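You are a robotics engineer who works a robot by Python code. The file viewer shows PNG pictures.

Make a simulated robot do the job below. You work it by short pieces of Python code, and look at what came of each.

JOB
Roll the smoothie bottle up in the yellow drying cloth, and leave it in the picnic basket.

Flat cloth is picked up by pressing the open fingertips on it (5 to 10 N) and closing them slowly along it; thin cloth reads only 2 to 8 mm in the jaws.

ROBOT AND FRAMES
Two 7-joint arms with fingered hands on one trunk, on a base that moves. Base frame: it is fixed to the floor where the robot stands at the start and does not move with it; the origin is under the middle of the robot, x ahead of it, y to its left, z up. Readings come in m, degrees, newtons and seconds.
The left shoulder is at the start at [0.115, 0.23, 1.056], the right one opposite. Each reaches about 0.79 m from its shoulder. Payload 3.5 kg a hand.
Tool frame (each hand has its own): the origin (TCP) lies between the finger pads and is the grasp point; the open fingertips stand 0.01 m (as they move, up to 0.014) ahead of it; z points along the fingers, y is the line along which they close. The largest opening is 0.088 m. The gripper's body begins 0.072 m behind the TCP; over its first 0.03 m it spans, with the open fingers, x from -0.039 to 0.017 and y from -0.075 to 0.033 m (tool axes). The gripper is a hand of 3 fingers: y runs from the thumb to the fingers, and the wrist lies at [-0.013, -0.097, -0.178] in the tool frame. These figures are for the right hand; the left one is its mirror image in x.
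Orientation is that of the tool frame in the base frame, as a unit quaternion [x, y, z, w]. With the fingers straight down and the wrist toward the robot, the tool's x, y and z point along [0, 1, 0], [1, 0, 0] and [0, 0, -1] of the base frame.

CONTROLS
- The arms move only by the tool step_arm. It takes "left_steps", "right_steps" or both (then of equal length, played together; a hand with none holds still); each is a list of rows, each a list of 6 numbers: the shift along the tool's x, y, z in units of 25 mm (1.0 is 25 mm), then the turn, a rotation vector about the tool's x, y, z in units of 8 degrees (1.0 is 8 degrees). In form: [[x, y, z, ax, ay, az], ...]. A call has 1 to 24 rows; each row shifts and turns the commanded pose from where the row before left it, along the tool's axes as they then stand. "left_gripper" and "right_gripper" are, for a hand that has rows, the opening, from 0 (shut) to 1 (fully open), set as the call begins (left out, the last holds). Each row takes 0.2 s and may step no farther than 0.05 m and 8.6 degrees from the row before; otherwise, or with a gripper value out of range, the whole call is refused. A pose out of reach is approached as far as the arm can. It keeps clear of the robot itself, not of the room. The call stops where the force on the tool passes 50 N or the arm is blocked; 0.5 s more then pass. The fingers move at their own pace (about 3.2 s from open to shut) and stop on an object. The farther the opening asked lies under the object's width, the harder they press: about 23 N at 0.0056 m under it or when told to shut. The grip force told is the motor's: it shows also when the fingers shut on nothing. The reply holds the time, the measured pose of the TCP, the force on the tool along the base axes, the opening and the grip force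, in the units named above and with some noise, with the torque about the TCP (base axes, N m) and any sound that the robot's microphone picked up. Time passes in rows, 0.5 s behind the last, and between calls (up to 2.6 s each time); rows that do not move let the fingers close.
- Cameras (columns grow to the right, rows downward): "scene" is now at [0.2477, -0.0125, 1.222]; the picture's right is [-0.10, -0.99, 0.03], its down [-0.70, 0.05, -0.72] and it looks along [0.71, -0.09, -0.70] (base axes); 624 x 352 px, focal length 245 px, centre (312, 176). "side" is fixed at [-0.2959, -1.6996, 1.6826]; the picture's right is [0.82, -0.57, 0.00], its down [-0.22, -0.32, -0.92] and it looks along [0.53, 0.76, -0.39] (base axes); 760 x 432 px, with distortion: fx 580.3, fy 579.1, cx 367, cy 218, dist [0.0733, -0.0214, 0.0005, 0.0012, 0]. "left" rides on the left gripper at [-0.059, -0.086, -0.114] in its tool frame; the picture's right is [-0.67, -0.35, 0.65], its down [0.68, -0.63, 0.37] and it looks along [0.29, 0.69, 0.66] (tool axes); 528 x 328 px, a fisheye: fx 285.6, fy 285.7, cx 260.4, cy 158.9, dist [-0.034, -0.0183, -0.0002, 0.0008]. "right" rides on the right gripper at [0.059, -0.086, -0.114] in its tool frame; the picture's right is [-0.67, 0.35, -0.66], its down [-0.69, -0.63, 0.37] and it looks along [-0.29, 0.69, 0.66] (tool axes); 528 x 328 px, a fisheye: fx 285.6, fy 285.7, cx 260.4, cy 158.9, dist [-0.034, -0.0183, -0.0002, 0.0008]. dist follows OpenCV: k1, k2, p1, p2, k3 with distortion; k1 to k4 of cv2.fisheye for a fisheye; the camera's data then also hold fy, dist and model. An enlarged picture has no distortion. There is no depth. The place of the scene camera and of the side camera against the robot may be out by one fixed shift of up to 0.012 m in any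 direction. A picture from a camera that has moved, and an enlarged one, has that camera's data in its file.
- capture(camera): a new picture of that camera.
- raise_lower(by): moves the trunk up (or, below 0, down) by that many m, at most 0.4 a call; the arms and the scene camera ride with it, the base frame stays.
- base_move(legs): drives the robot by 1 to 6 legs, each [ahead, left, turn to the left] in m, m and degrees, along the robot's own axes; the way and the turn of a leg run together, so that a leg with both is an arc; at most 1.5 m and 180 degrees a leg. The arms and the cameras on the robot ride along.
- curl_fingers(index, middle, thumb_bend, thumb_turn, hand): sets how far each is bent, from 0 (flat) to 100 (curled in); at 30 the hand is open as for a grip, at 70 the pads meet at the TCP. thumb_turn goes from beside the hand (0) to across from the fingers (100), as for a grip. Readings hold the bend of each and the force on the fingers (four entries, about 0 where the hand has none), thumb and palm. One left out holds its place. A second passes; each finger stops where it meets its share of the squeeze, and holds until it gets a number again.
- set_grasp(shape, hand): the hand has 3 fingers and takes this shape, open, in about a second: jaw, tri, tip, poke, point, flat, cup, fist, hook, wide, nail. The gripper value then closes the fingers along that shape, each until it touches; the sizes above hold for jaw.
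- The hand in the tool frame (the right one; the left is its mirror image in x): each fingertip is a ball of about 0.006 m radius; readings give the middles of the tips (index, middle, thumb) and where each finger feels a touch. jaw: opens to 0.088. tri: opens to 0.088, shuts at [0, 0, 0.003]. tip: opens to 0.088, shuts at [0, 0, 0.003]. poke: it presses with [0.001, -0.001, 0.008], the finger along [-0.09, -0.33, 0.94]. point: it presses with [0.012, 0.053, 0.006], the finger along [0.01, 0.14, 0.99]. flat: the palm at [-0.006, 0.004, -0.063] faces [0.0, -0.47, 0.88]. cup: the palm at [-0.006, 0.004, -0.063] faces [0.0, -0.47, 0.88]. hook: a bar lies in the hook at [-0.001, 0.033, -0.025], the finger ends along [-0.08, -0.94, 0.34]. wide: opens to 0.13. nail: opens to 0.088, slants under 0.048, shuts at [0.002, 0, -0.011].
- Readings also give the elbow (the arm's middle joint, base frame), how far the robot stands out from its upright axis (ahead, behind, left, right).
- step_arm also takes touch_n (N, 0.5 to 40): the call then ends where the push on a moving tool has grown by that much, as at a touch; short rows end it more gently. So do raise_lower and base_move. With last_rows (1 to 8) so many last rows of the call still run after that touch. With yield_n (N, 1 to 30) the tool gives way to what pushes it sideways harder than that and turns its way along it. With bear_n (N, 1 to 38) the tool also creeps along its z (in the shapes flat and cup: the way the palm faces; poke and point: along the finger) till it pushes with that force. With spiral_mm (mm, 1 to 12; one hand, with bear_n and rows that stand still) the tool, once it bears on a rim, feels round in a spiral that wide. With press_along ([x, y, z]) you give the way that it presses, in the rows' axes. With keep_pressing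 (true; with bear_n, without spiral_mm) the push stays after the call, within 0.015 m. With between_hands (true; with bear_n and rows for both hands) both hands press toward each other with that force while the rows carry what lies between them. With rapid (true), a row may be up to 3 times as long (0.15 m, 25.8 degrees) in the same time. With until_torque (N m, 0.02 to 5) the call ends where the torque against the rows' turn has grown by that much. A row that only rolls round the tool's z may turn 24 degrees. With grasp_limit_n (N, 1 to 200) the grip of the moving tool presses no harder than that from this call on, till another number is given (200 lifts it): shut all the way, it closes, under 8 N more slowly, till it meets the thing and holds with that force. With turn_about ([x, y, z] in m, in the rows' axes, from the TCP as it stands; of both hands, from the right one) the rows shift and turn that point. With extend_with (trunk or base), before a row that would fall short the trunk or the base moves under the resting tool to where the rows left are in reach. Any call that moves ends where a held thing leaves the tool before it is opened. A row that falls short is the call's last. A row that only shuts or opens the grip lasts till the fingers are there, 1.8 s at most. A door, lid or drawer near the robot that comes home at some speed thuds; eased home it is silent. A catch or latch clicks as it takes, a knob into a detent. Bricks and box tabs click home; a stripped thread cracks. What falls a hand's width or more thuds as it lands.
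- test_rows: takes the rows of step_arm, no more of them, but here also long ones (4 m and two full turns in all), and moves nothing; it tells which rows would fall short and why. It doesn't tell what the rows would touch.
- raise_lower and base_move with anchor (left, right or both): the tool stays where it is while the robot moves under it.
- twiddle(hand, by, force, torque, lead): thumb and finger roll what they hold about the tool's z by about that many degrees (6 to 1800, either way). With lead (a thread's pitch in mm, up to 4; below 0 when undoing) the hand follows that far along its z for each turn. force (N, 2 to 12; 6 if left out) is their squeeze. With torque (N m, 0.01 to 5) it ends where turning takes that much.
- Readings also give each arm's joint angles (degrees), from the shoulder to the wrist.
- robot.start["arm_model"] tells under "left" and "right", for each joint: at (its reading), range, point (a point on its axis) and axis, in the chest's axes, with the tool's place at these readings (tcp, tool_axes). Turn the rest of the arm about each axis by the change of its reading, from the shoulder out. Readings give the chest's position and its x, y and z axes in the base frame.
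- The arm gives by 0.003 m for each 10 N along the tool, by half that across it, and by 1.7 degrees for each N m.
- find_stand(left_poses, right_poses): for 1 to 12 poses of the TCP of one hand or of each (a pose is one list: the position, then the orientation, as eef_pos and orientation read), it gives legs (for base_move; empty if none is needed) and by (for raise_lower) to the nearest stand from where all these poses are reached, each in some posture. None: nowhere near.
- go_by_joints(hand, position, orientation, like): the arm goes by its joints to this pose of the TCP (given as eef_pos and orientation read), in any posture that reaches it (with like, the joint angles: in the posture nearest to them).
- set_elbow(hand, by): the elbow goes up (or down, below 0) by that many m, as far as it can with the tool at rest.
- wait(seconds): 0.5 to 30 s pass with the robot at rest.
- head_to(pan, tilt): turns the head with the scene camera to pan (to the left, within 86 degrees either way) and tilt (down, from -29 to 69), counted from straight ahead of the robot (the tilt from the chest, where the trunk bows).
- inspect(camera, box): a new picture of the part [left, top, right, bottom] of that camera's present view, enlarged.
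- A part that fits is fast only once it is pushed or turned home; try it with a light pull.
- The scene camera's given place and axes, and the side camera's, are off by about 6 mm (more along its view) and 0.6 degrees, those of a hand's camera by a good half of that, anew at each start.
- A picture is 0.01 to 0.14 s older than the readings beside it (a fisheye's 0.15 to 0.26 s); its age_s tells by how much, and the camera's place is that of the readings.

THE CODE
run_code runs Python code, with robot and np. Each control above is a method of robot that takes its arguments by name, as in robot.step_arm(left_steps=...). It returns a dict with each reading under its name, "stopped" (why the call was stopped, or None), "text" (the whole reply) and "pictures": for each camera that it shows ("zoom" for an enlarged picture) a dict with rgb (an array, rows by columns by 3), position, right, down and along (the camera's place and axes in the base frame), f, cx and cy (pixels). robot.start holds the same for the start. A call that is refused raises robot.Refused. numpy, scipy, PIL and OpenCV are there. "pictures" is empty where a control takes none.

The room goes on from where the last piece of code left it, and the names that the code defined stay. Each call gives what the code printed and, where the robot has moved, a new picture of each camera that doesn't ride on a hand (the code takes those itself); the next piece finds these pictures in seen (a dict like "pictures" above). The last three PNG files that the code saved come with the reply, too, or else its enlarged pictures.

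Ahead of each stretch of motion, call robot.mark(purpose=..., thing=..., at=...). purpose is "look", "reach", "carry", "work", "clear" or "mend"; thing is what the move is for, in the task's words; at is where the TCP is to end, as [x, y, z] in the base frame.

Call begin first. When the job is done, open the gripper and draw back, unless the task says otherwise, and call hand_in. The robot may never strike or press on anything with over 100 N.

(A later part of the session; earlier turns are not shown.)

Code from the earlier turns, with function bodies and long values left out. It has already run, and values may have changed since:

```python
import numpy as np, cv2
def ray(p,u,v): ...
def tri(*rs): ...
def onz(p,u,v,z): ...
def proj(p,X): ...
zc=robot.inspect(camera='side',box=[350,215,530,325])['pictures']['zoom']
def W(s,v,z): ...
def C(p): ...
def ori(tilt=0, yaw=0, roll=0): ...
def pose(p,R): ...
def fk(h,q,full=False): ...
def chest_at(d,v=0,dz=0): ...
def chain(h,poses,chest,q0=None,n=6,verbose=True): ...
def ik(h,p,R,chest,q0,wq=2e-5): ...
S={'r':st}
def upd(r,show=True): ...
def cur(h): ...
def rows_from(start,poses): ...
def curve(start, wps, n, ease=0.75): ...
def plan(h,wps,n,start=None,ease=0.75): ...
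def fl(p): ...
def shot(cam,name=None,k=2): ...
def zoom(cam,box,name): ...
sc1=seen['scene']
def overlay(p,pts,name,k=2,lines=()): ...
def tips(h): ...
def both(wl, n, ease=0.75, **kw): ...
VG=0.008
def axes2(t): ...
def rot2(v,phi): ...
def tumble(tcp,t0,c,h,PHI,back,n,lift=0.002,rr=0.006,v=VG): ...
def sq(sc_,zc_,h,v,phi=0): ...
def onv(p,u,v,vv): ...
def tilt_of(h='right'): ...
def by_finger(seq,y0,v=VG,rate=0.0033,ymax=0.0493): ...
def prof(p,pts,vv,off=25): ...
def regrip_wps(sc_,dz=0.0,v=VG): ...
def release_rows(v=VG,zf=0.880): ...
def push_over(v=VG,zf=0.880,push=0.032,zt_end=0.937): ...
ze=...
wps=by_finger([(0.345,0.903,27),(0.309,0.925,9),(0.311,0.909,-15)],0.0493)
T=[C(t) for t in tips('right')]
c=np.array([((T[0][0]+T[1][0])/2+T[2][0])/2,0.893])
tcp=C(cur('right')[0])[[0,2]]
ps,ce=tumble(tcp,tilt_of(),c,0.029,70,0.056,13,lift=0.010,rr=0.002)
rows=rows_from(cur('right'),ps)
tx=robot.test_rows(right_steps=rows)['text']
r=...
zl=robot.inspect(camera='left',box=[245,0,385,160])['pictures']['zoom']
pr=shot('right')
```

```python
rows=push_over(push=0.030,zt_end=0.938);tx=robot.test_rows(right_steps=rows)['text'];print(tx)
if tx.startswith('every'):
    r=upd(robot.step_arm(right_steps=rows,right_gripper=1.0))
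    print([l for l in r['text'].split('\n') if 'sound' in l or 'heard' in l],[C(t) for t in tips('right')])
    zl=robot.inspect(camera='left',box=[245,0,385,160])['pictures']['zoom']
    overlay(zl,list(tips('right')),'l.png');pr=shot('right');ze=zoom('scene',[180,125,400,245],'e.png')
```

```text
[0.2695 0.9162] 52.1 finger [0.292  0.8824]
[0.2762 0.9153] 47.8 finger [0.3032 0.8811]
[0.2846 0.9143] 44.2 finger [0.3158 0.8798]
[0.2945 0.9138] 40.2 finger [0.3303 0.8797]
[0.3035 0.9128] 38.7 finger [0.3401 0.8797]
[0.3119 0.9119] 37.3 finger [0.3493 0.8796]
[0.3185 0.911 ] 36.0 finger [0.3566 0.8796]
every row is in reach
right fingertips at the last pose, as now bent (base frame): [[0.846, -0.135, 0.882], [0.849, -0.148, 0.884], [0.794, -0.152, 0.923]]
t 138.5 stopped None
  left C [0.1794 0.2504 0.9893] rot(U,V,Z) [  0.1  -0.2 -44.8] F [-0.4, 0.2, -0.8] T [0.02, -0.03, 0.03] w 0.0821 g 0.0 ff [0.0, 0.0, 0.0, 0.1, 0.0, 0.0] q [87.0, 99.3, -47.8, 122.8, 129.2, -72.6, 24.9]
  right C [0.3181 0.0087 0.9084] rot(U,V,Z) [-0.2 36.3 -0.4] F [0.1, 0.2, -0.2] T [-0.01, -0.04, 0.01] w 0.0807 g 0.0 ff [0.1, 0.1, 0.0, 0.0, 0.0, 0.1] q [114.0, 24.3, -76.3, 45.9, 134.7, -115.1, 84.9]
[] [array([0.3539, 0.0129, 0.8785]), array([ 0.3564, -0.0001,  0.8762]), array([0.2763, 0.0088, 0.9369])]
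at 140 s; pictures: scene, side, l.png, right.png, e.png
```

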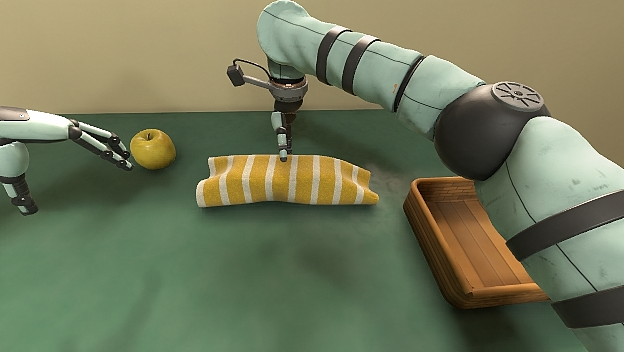

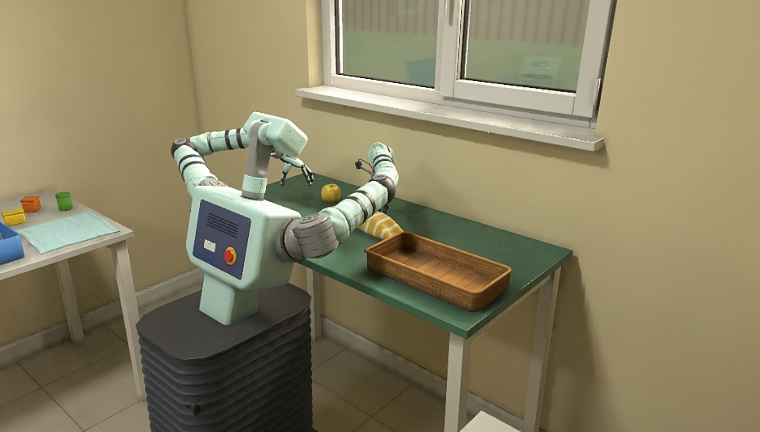

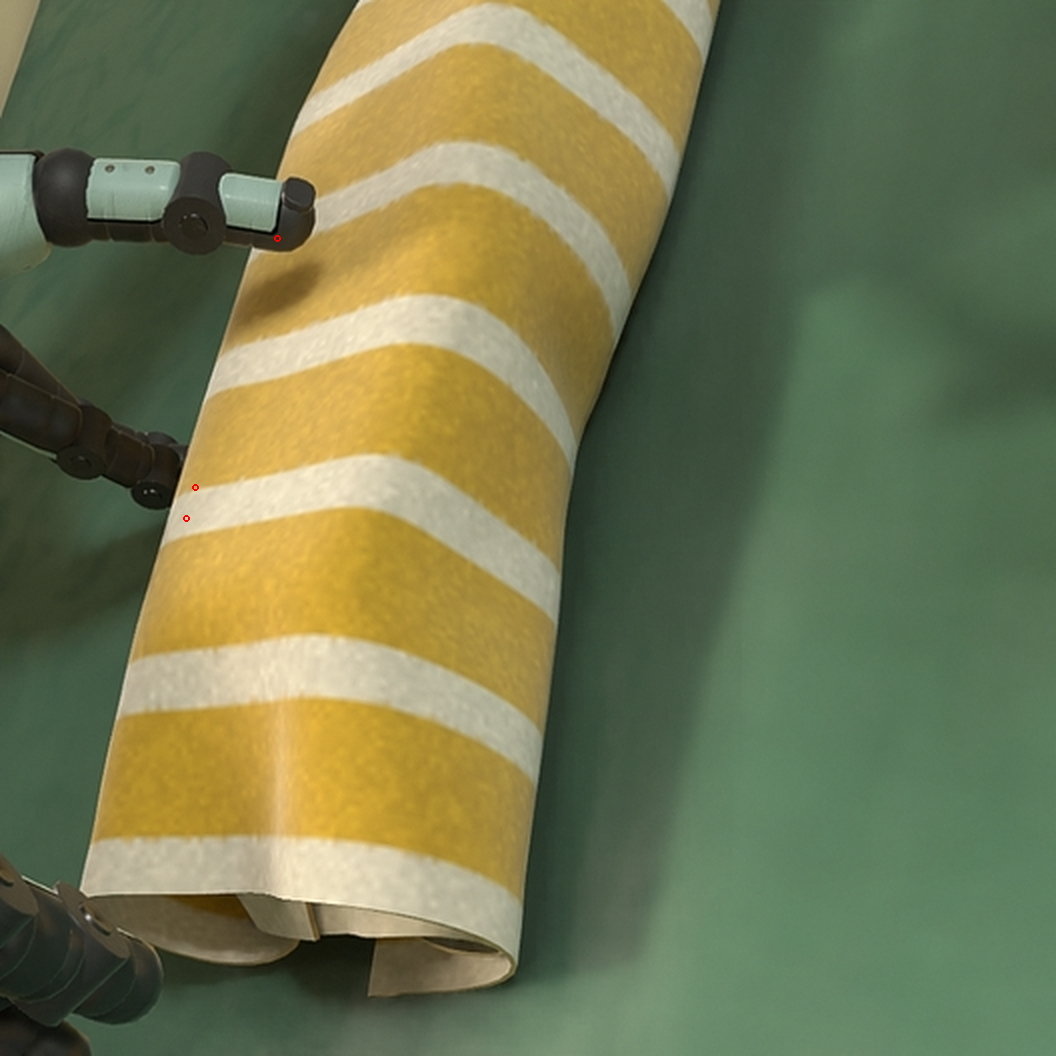

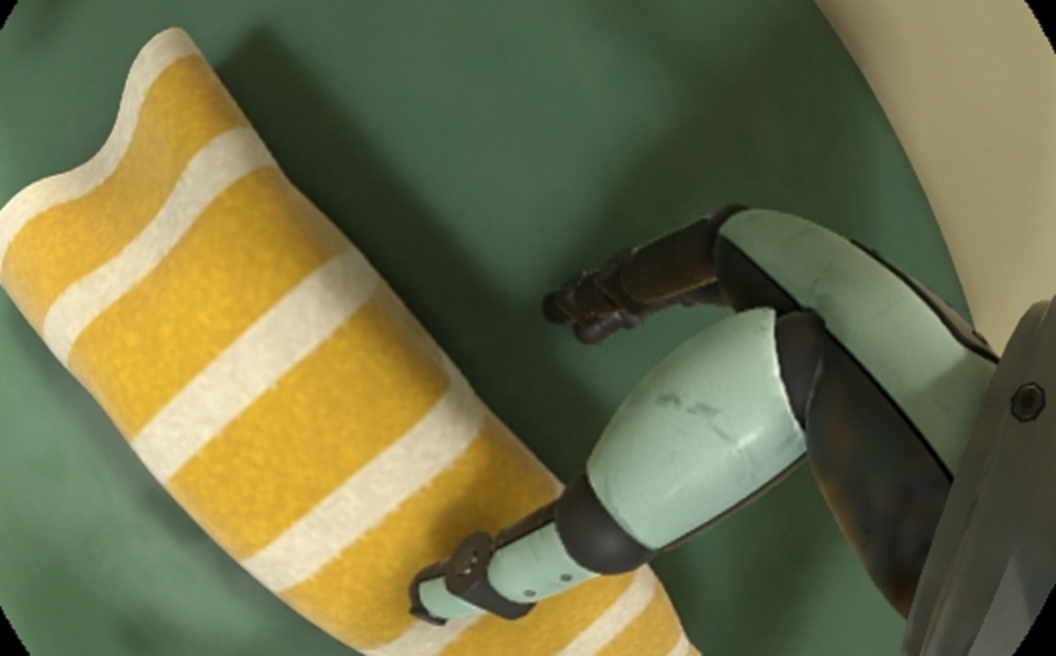

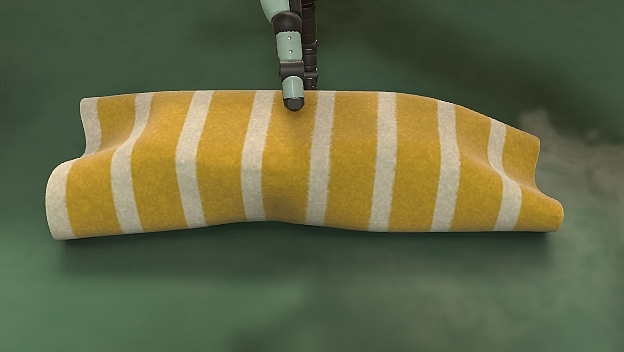

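```python
print(prof(zl,[(161,546),(220,532),(290,516),(360,507),(440,545),(557,625)],0.078,15))
print(prof(zl,[(204,400),(270,380),(340,360),(420,343),(500,380),(572,468)],0.040,15))
print(prof(zl,[(318,232),(380,210),(460,183),(550,225),(615,340)],0.001,15))
print('top far edge',[C(onz(ze,*q,0.932)) for q in [(165,91),(260,90),(400,93)]])
print('rear',[C(onz(ze,*q,0.875)) for q in [(55,239),(200,226),(280,221),(400,232),(560,231)]])
PB=W(0.134,-0.386,0.90)
seq=[(W(0.272,VG,0.93),ori(10)),(W(0.272,VG,0.895),ori()),(W(0.272,VG,1.02),ori()),(PB+[0,0,0.12],ori(0,1)),(PB,ori(0,1)),(PB+[0,0,0.15],ori(0,1))]
print(robot.test_rows(right_steps=rows_from(cur('right'),seq))['text'])
```

```text
[[0.297, 0.933], [0.282, 0.931], [0.265, 0.928], [0.251, 0.924], [0.243, 0.908], [0.234, 0.876]]
[[0.296, 0.933], [0.279, 0.931], [0.262, 0.928], [0.245, 0.924], [0.236, 0.908], [0.236, 0.879]]
[[0.276, 0.93], [0.261, 0.928], [0.243, 0.925], [0.232, 0.907], [0.235, 0.873]]
top far edge [array([0.3098, 0.0905, 0.932 ]), array([0.3076, 0.0301, 0.932 ]), array([ 0.2998, -0.0603,  0.932 ])]
rear [array([0.2392, 0.1585, 0.875 ]), array([0.2438, 0.0708, 0.875 ]), array([0.2446, 0.0205, 0.875 ]), array([ 0.2306, -0.0554,  0.875 ]), array([ 0.2245, -0.1584,  0.875 ])]
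every row is in reach
right fingertips at the last pose, as now bent (base frame): [[0.772, -0.556, 1.044], [0.777, -0.569, 1.044], [0.678, -0.585, 1.046]]
at 142 s; pictures: scene, side
```

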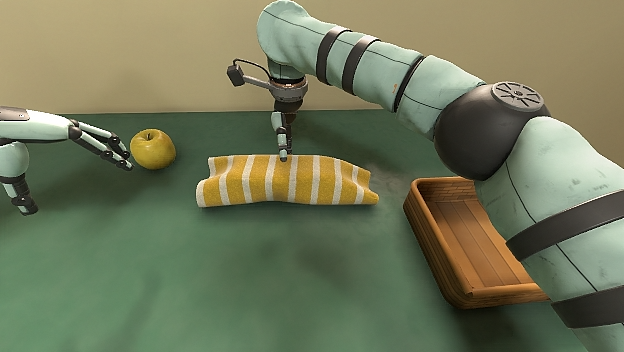

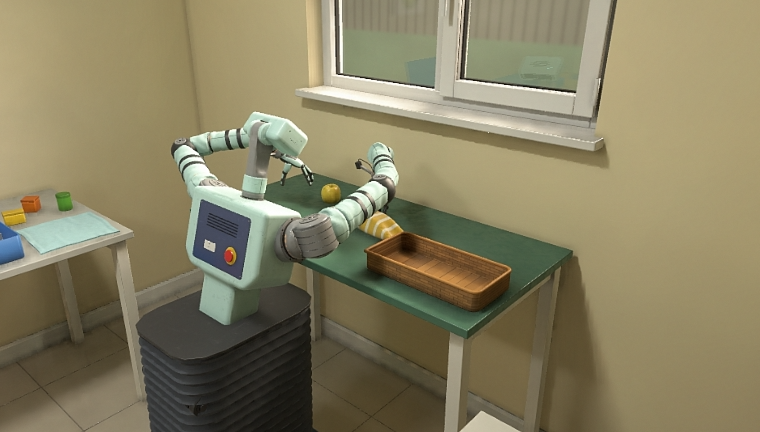

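```python
PG=W(0.270,VG,0.895)
robot.mark(purpose='reach',thing='smoothie bottle rolled up in the cloth',at=fl(PG))
wps=by_finger([(0.347,0.904,27),(0.316,0.927,9)],0.0493)+[(W(0.269,VG,0.895),ori(-3,-3))]
r=upd(robot.step_arm(right_steps=plan('right',wps,9,ease=0.6)),False);print(r['stopped'],r['right_wrist_force'],C(r['right_eef_pos']))
r=upd(robot.step_arm(right_steps=[[0]*6],right_gripper=0.4,grasp_limit_n=200))
print([C(t) for t in tips('right')])
zl=zoom('left',[245,0,385,160],'l.png');pr=shot('right')
```

```text
None [2.9, -0.4, 3.0] [0.2678 0.0072 0.8965]
t 146.3 stopped None
  left C [0.179  0.2504 0.9894] rot(U,V,Z) [  0.1  -0.2 -44.8] F [0.9, -0.7, -0.8] T [0.03, -0.03, 0.0] w 0.0821 g 0.1 ff [0.1, 0.0, 0.0, 0.1, 0.0, 0.0] q [86.9, 99.3, -47.8, 122.6, 129.2, -72.6, 24.8]
  right C [0.2676 0.0073 0.8943] rot(U,V,Z) [ 0.1 -3.1 -2.8] F [0.8, 0.9, 2.2] T [0.05, 0.1, 0.0] w 0.0494 g 23.5 ff [0.7, 0.1, 0.0, 0.0, 0.2, 0.0] q [115.3, 42.4, -84.8, 106.1, 91.1, -98.8, 127.1]
[array([0.3023, 0.01  , 0.8936]), array([ 0.3019, -0.003 ,  0.8938]), array([0.2357, 0.0096, 0.889 ])]
at 147 s; pictures: scene, side, l.png, right.png
```

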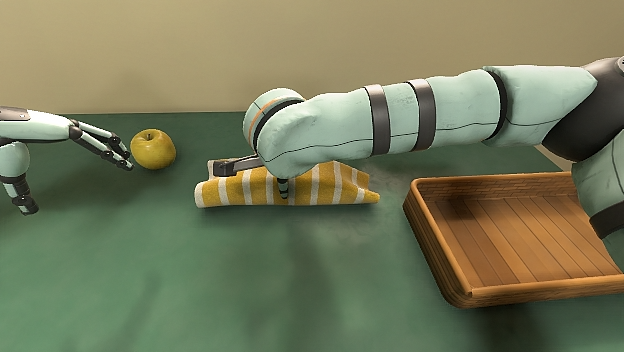

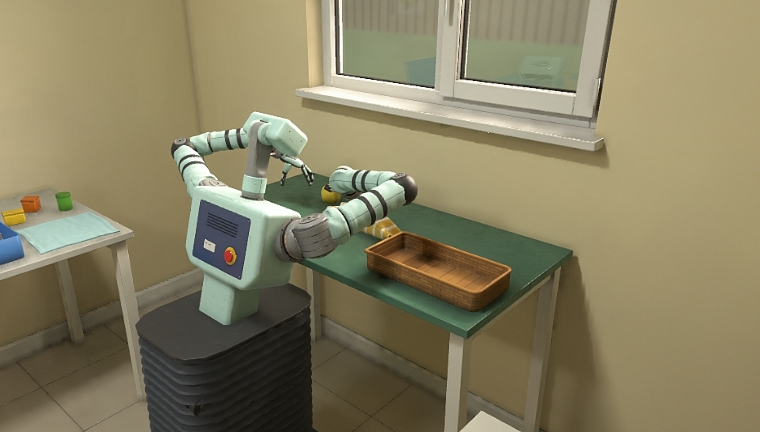

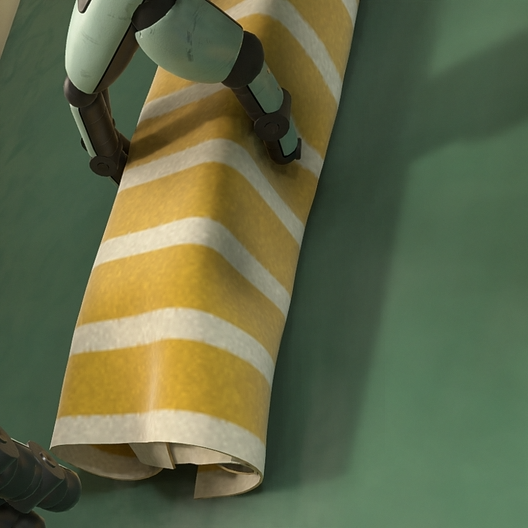

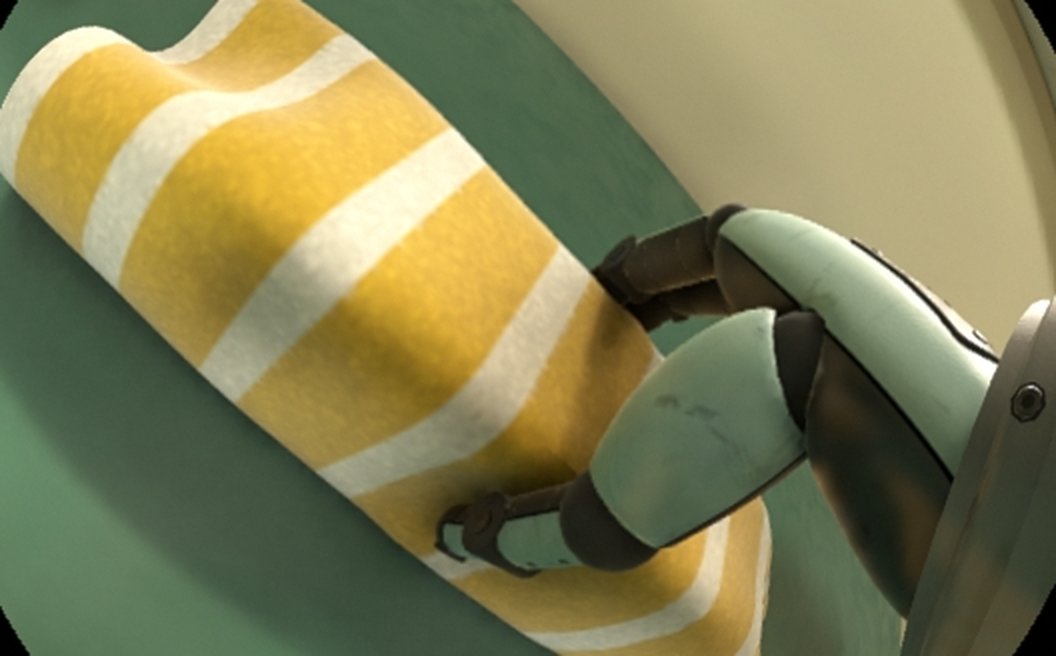

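```python
robot.mark(purpose='carry',thing='smoothie bottle rolled up in the cloth',at=fl(PB))
r=upd(robot.step_arm(right_steps=plan('right',[(W(0.268,0.007,0.97),ori(-2,-2)),(W(0.25,-0.01,1.01),ori(0,-1))],9,ease=0.9)))
print([C(t) for t in tips('right')])
pl=shot('left');pr=shot('right');ze=zoom('side',[310,140,530,320],'e.png')
```

```text
t 150.1 stopped None
  left C [0.1796 0.2503 0.9892] rot(U,V,Z) [  0.1  -0.2 -44.8] F [-0.2, -0.2, 0.7] T [0.03, 0.01, 0.02] w 0.0821 g 0.0 ff [0.0, 0.1, 0.0, 0.0, 0.1, 0.1] q [86.9, 99.3, -47.8, 122.7, 129.2, -72.6, 24.8]
  right C [ 0.2506 -0.0093  1.0111] rot(U,V,Z) [ 0.  -0.4 -1.2] F [0.5, -0.1, -4.8] T [0.01, 0.0, 0.01] w 0.0459 g 22.5 ff [2.1, 0.2, 0.0, 0.0, 0.4, 0.0] q [126.9, 49.3, -79.0, 104.4, 111.0, -104.3, 118.6]
[array([ 0.2838, -0.0049,  1.0083]), array([ 0.2843, -0.02  ,  1.0082]), array([ 0.2168, -0.0081,  1.0082])]
at 151 s; pictures: scene, side, left.png, right.png, e.png
```

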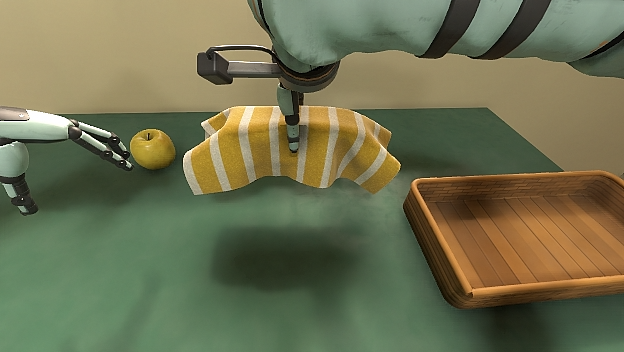

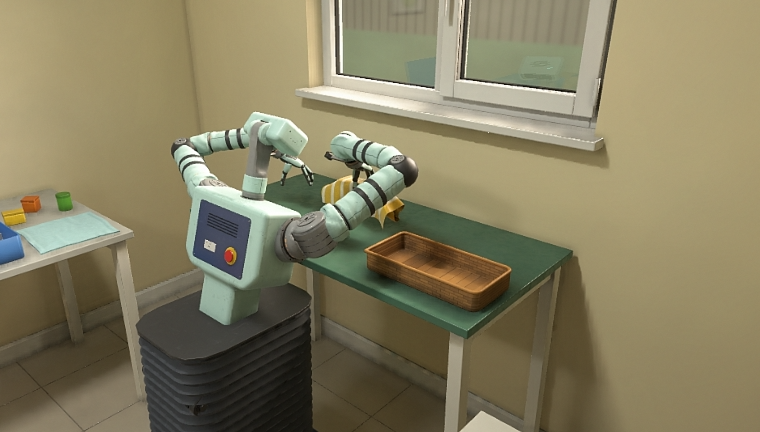

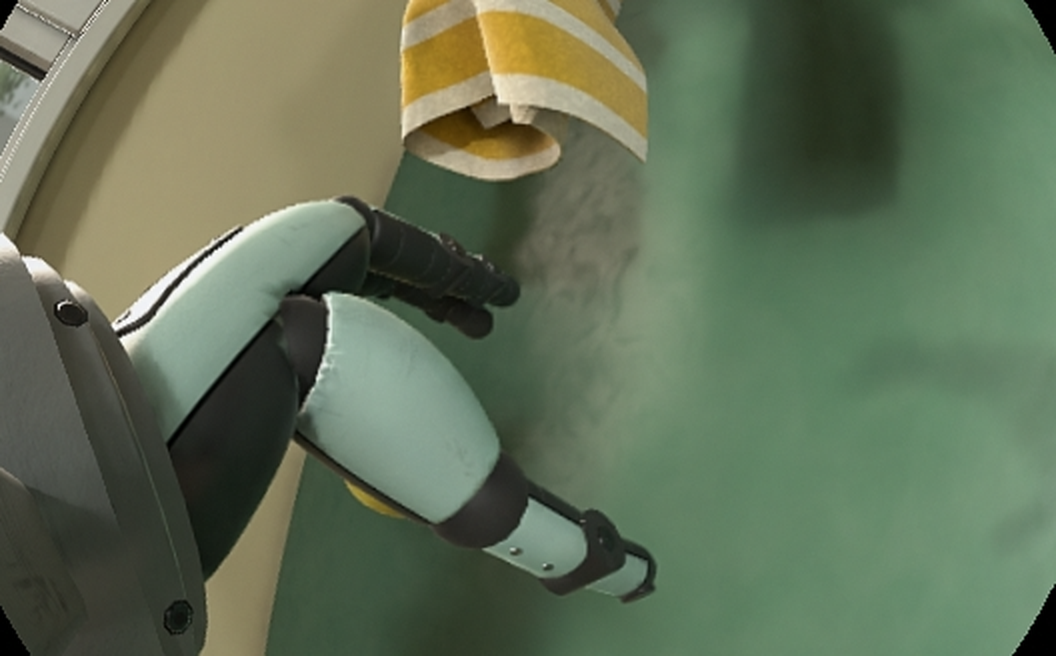

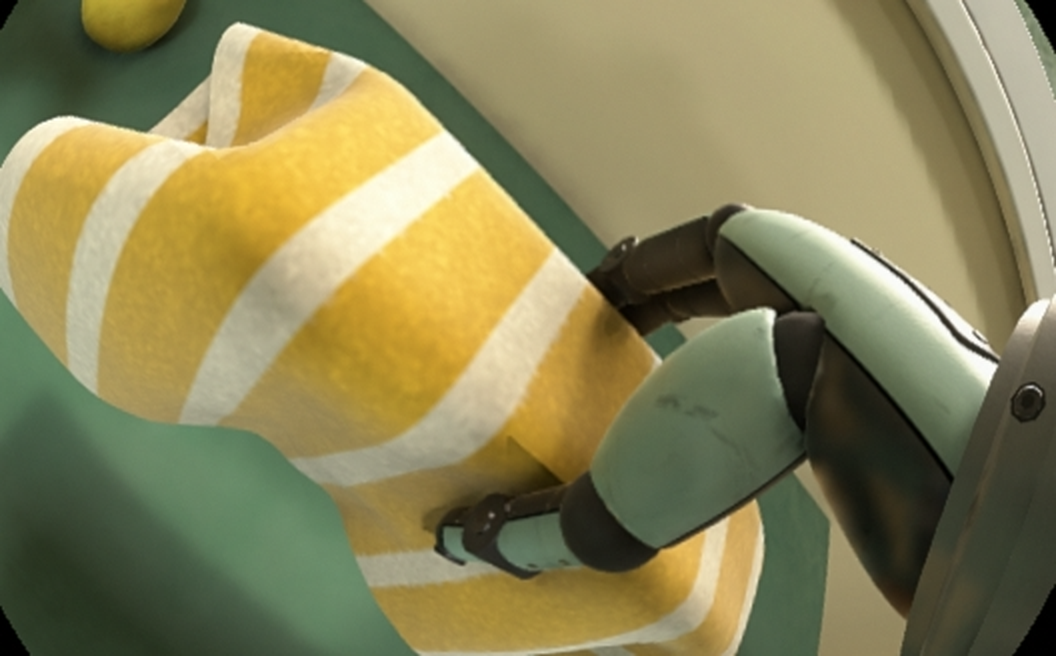

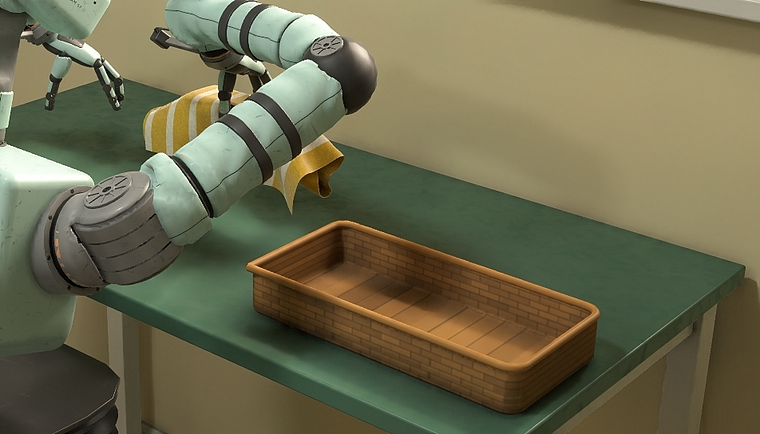

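```python
x,e=tri(ray(seen['scene'],375,194),ray(ze,291,215));print('tail corner',C(x),e)
x2,e=tri(ray(seen['scene'],195,195),ray(pl,646/2,161/2));print('tail corner L',C(x2),e)
zc_=1.011+max(0.005,0.948-min(x[2],x2[2]));print(zc_)
rows=plan('right',[(W(0.235,-0.03,zc_),ori()),(W(0.19,-0.2,zc_+0.003),ori(0,1)),(W(0.163,-0.386,zc_),ori(0,1.5)),(W(0.163,-0.386,zc_-0.025),ori(0,1.5))],20,ease=0.9)
r=upd(robot.step_arm(right_steps=rows))
pr=shot('right');ze=zoom('side',[330,160,530,320],'e.png');zs=zoom('scene',[380,100,624,330],'s.png')
```

```text
tail corner [ 0.2034 -0.1365  0.923 ] [0.004156322457192014, 0.004156322457192195]
tail corner L [0.1944 0.1336 0.9499] [0.004541221079903419, 0.0045412210799036425]
1.036036901015549
t 158.5 stopped None
  left C [0.178  0.2481 0.9891] rot(U,V,Z) [  0.3  -0.  -44.8] F [0.3, -0.4, 0.3] T [-0.02, 0.02, 0.02] w 0.0821 g 0.1 ff [0.0, 0.1, 0.1, 0.0, 0.1, 0.1] q [86.9, 99.2, -47.8, 122.5, 129.2, -72.7, 24.7]
  right C [ 0.1638 -0.3876  1.0111] rot(U,V,Z) [0.1 0.2 1.5] F [-0.1, -0.1, -5.0] T [-0.03, -0.01, -0.04] w 0.0459 g 22.7 ff [2.1, 0.2, 0.0, 0.0, 0.3, 0.0] q [108.3, 121.7, -73.0, 123.2, 120.0, -78.1, 51.8]
at 160 s; pictures: scene, side, right.png, e.png, s.png
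```

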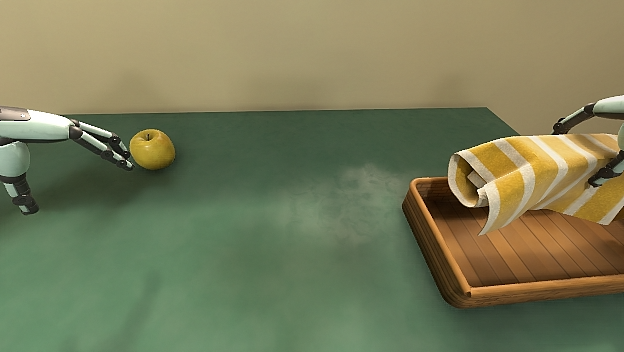

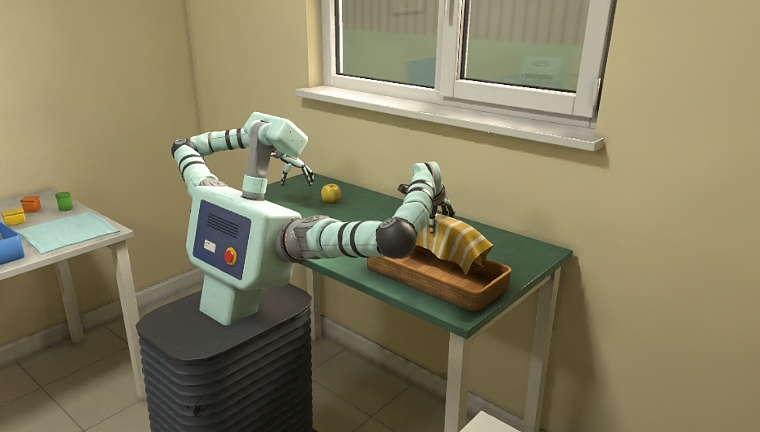

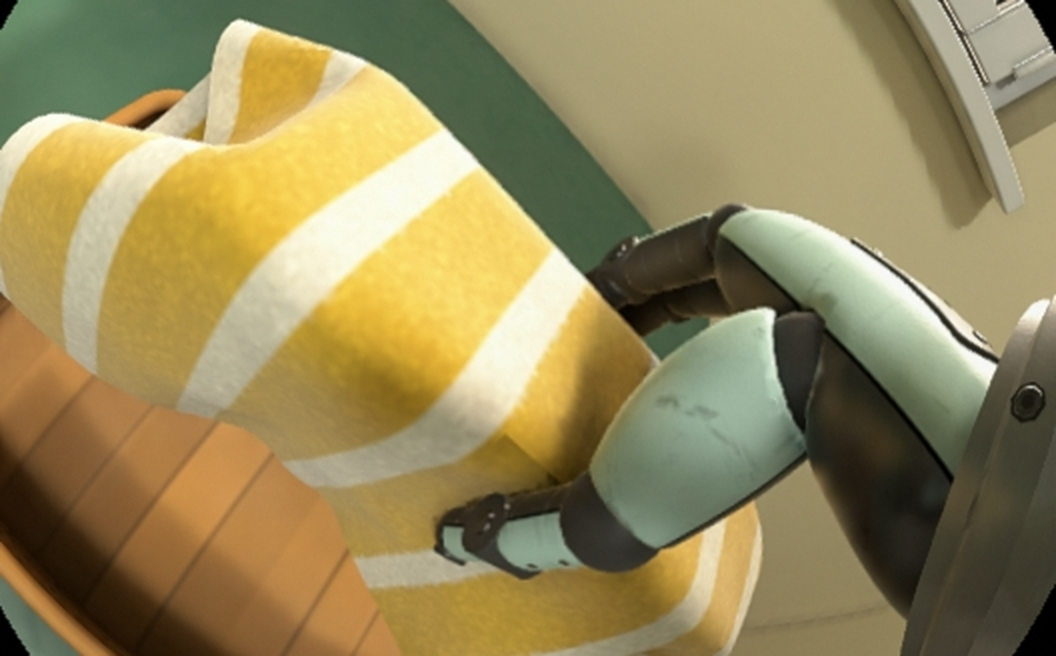

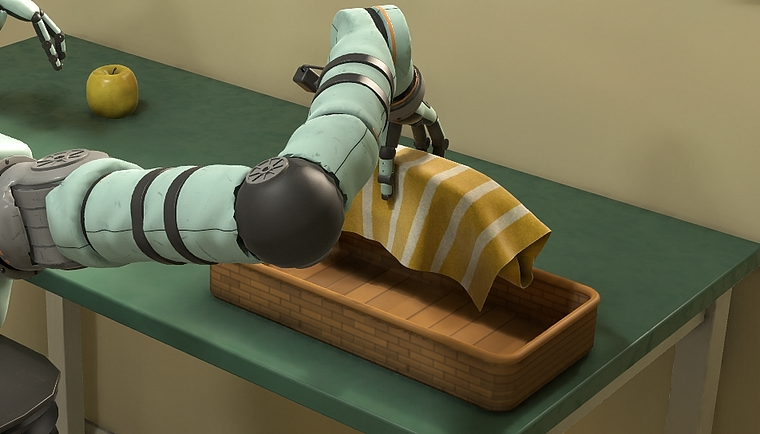

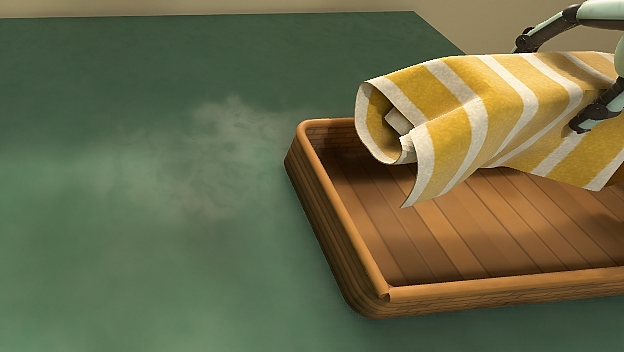

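```python
VB=-0.389
robot.mark(purpose='carry',thing='smoothie bottle rolled up in the cloth',at=fl(W(0.12,VB,0.90)))
r=upd(robot.step_arm(right_steps=plan('right',[(W(0.158,VB,0.965),ori(0,1.5)),(W(0.157,VB,0.932),ori(0,1.5)),(W(0.133,VB,0.915),ori(0,1.5))],11,ease=0.7)))
if r['right_wrist_force'][2]<-2:
    r=upd(robot.step_arm(right_steps=plan('right',[(W(0.116,VB,0.891),ori(0,1.5))],8,ease=0),touch_n=4))
pr=shot('right');ze=zoom('side',[340,190,530,325],'e.png');zs=zoom('scene',[380,140,624,330],'s.png')
```

```text
t 162.6 stopped None
  left C [0.1779 0.2481 0.9892] rot(U,V,Z) [  0.3  -0.  -44.8] F [-0.5, -0.5, 0.4] T [0.01, -0.04, 0.01] w 0.0821 g 0.1 ff [0.1, 0.0, 0.0, 0.1, 0.0, 0.0] q [86.7, 99.0, -48.0, 122.5, 128.9, -72.5, 24.6]
  right C [ 0.1335 -0.3885  0.914 ] rot(U,V,Z) [0.1 0.2 1.5] F [0.5, -0.3, -4.6] T [0.0, -0.02, 0.02] w 0.0459 g 22.9 ff [2.1, 0.2, 0.0, 0.0, 0.3, 0.0] q [102.6, 128.7, -87.7, 135.2, 99.3, -56.9, 50.8]
t 164.5 stopped stopped in row 7 (right hand): the force on the tool changed by as much as was asked; the commanded pose now lies on the row's line, as far along as the tool got
  left C [0.1779 0.2483 0.9891] rot(U,V,Z) [  0.3  -0.  -44.8] F [-0.7, -0.1, 0.5] T [0.03, 0.01, 0.0] w 0.0821 g 0.1 ff [0.0, 0.0, 0.0, 0.0, 0.0, 0.1] q [86.7, 99.0, -48.0, 122.5, 128.9, -72.5, 24.6]
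  right C [ 0.1231 -0.389   0.9015] rot(U,V,Z) [-0.  -0.2  1.4] F [0.7, 0.5, -3.1] T [0.0, 0.0, 0.02] w 0.046 g 22.9 ff [1.9, 0.3, 0.1, 0.0, 0.4, 0.1] q [101.1, 130.5, -89.6, 137.4, 95.4, -53.4, 50.9]
at 166 s; pictures: scene, side, right.png, e.png, s.png
```

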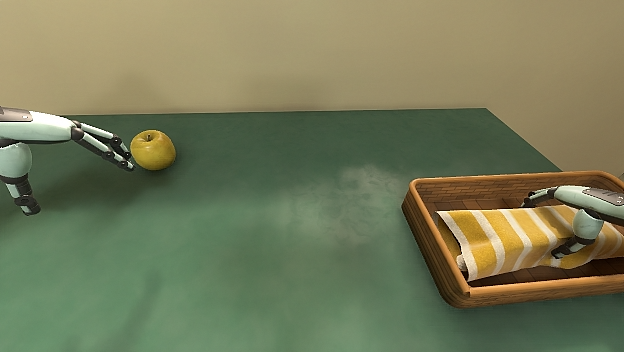

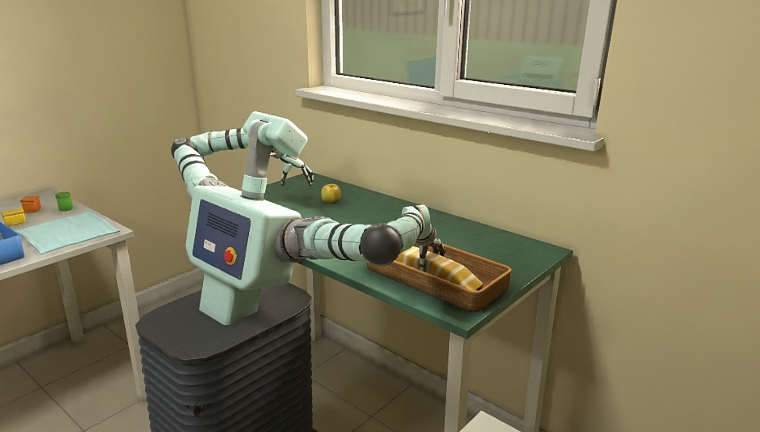

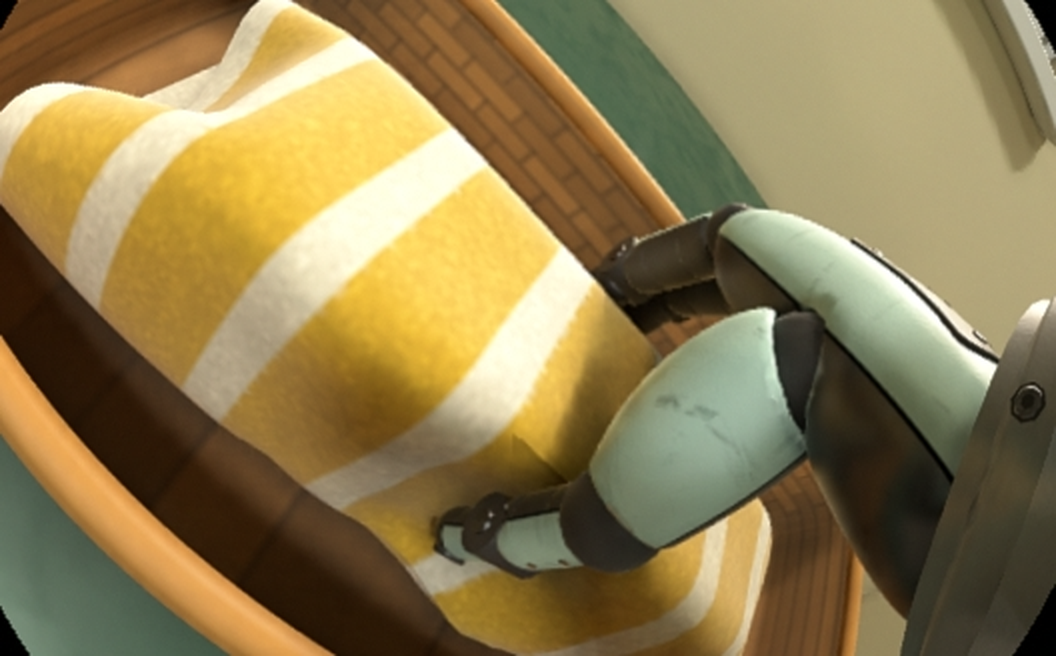

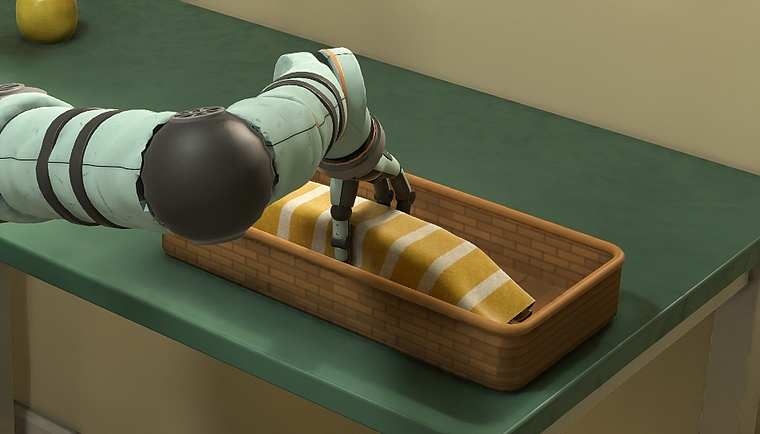

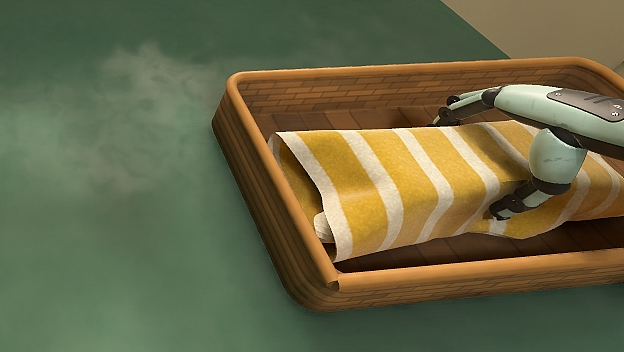

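```python
robot.mark(purpose='clear',thing='smoothie bottle rolled up in the cloth',at=fl(W(0.12,VB,1.07)))
r=upd(robot.step_arm(right_steps=plan('right',[(W(0.126,VB,0.9005),ori(0,1.5))],6),right_gripper=1.0))
print([C(t) for t in tips('right')])
pr=shot('right');ze=zoom('side',[340,190,530,325],'e.png');zs=zoom('scene',[380,140,624,330],'s.png')
```

```text
t 168.7 stopped None
  left C [0.1777 0.2485 0.9892] rot(U,V,Z) [  0.3  -0.  -44.8] F [0.1, 0.1, 0.2] T [0.05, -0.06, -0.02] w 0.0821 g 0.1 ff [0.0, 0.0, 0.0, 0.0, 0.0, 0.1] q [86.7, 99.0, -48.0, 122.4, 128.9, -72.5, 24.6]
  right C [ 0.1268 -0.3886  0.901 ] rot(U,V,Z) [-0.  -0.2  1.4] F [-0.1, -0.6, 0.4] T [0.04, -0.03, 0.01] w 0.0816 g 0.0 ff [0.0, 0.1, 0.0, 0.0, 0.0, 0.1] q [100.9, 129.7, -89.5, 136.8, 95.1, -53.4, 51.3]
[array([ 0.177 , -0.3821,  0.8988]), array([ 0.177 , -0.3969,  0.8984]), array([ 0.0768, -0.3903,  0.8998])]
at 170 s; pictures: scene, side, right.png, e.png, s.png
```

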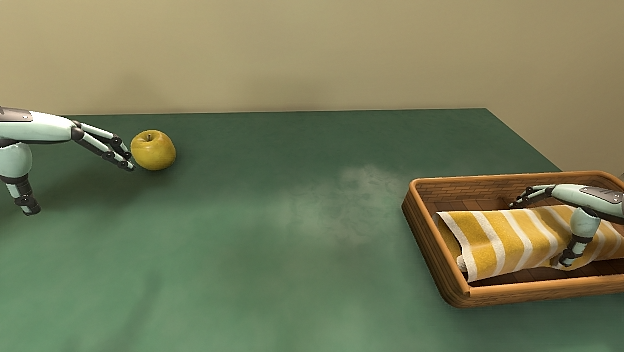

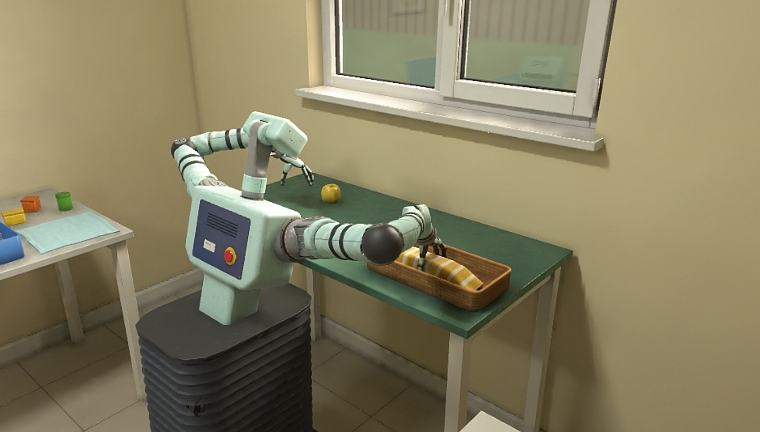

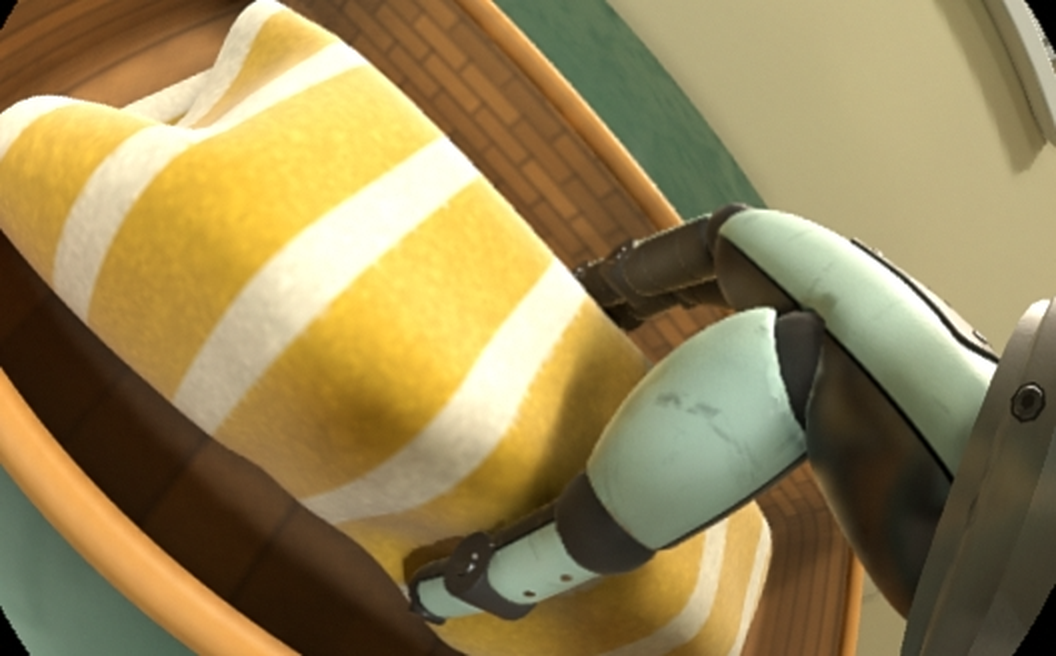

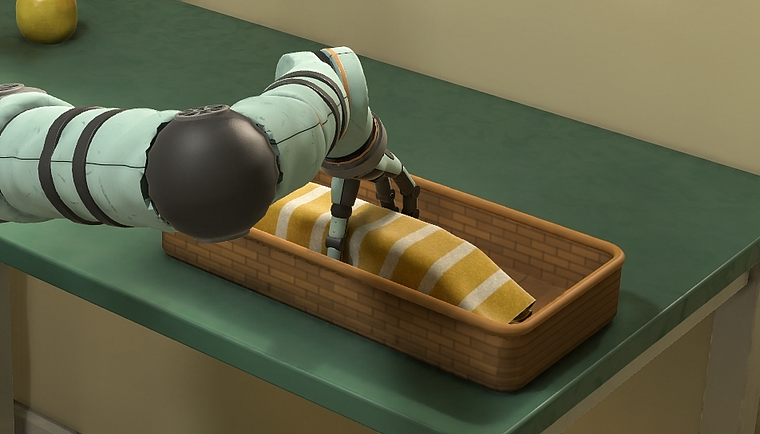

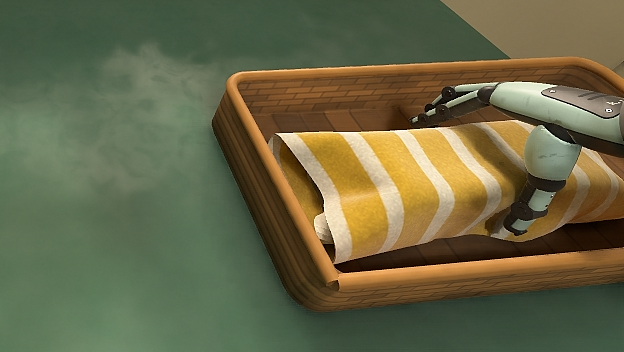

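```python
rows=plan('right',[(W(0.126,VB,0.96),ori(0,1.5)),(W(0.126,VB,1.03),ori(0,1.5)),(W(0.11,-0.37,1.12),ori(0,1.5))],10,ease=0.9)
print(robot.test_rows(right_steps=rows)['text'][:100])
robot.mark(purpose='clear',thing='smoothie bottle rolled up in the cloth',at=fl(W(0.11,-0.37,1.12)))
r=upd(robot.step_arm(right_steps=rows))
pr=zoom('right',[0,100,330,328],'r.png');ze=zoom('side',[350,215,530,325],'e.png');zs=zoom('scene',[380,140,624,330],'s.png')
```

```text
every row is in reach
right fingertips at the last pose, as now bent (base frame): [[0.747, -0.543, 
t 174.7 stopped None
  left C [0.1777 0.2486 0.9892] rot(U,V,Z) [  0.3  -0.  -44.8] F [0.0, 0.3, -0.6] T [-0.02, 0.0, -0.02] w 0.0821 g 0.0 ff [0.1, 0.0, 0.0, 0.0, 0.0, 0.1] q [86.6, 99.0, -48.0, 122.4, 128.8, -72.4, 24.6]
  right C [ 0.1105 -0.3703  1.1183] rot(U,V,Z) [-0.1  0.1  1.7] F [-0.6, 0.2, 1.5] T [-0.01, -0.01, -0.01] w 0.0816 g 0.1 ff [0.0, 0.0, 0.0, 0.0, 0.0, 0.0] q [107.0, 121.3, -48.7, 118.0, 142.8, -104.6, 62.7]
at 176 s; pictures: scene, side, r.png, e.png, s.png
```

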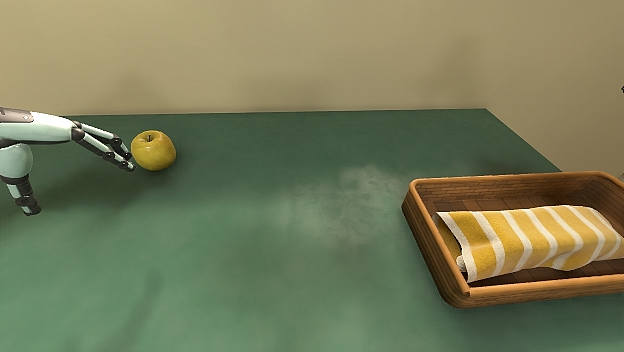

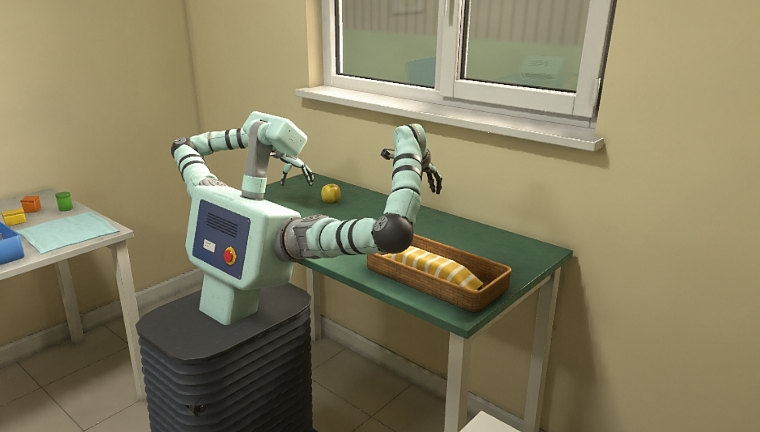

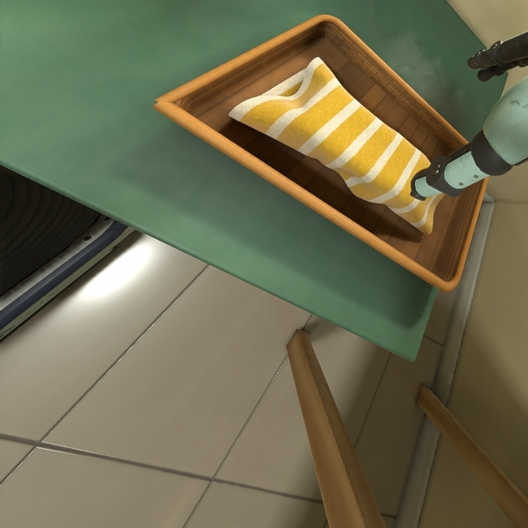

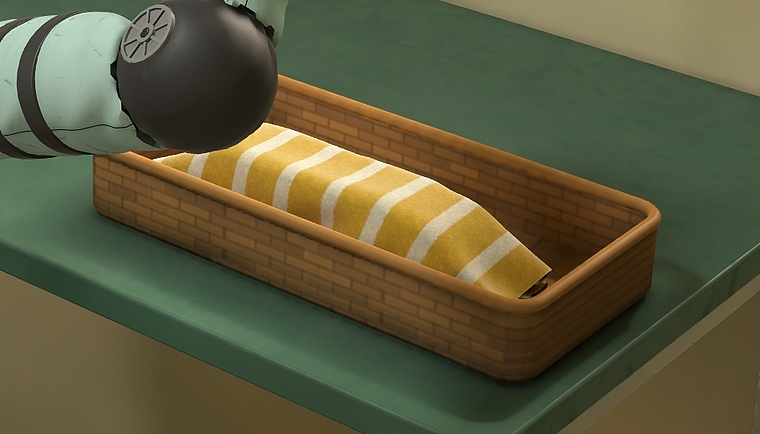

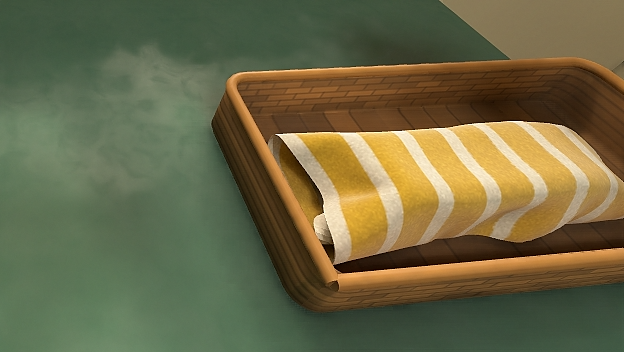

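Request:
hand_in()

```text
Handed in.
```

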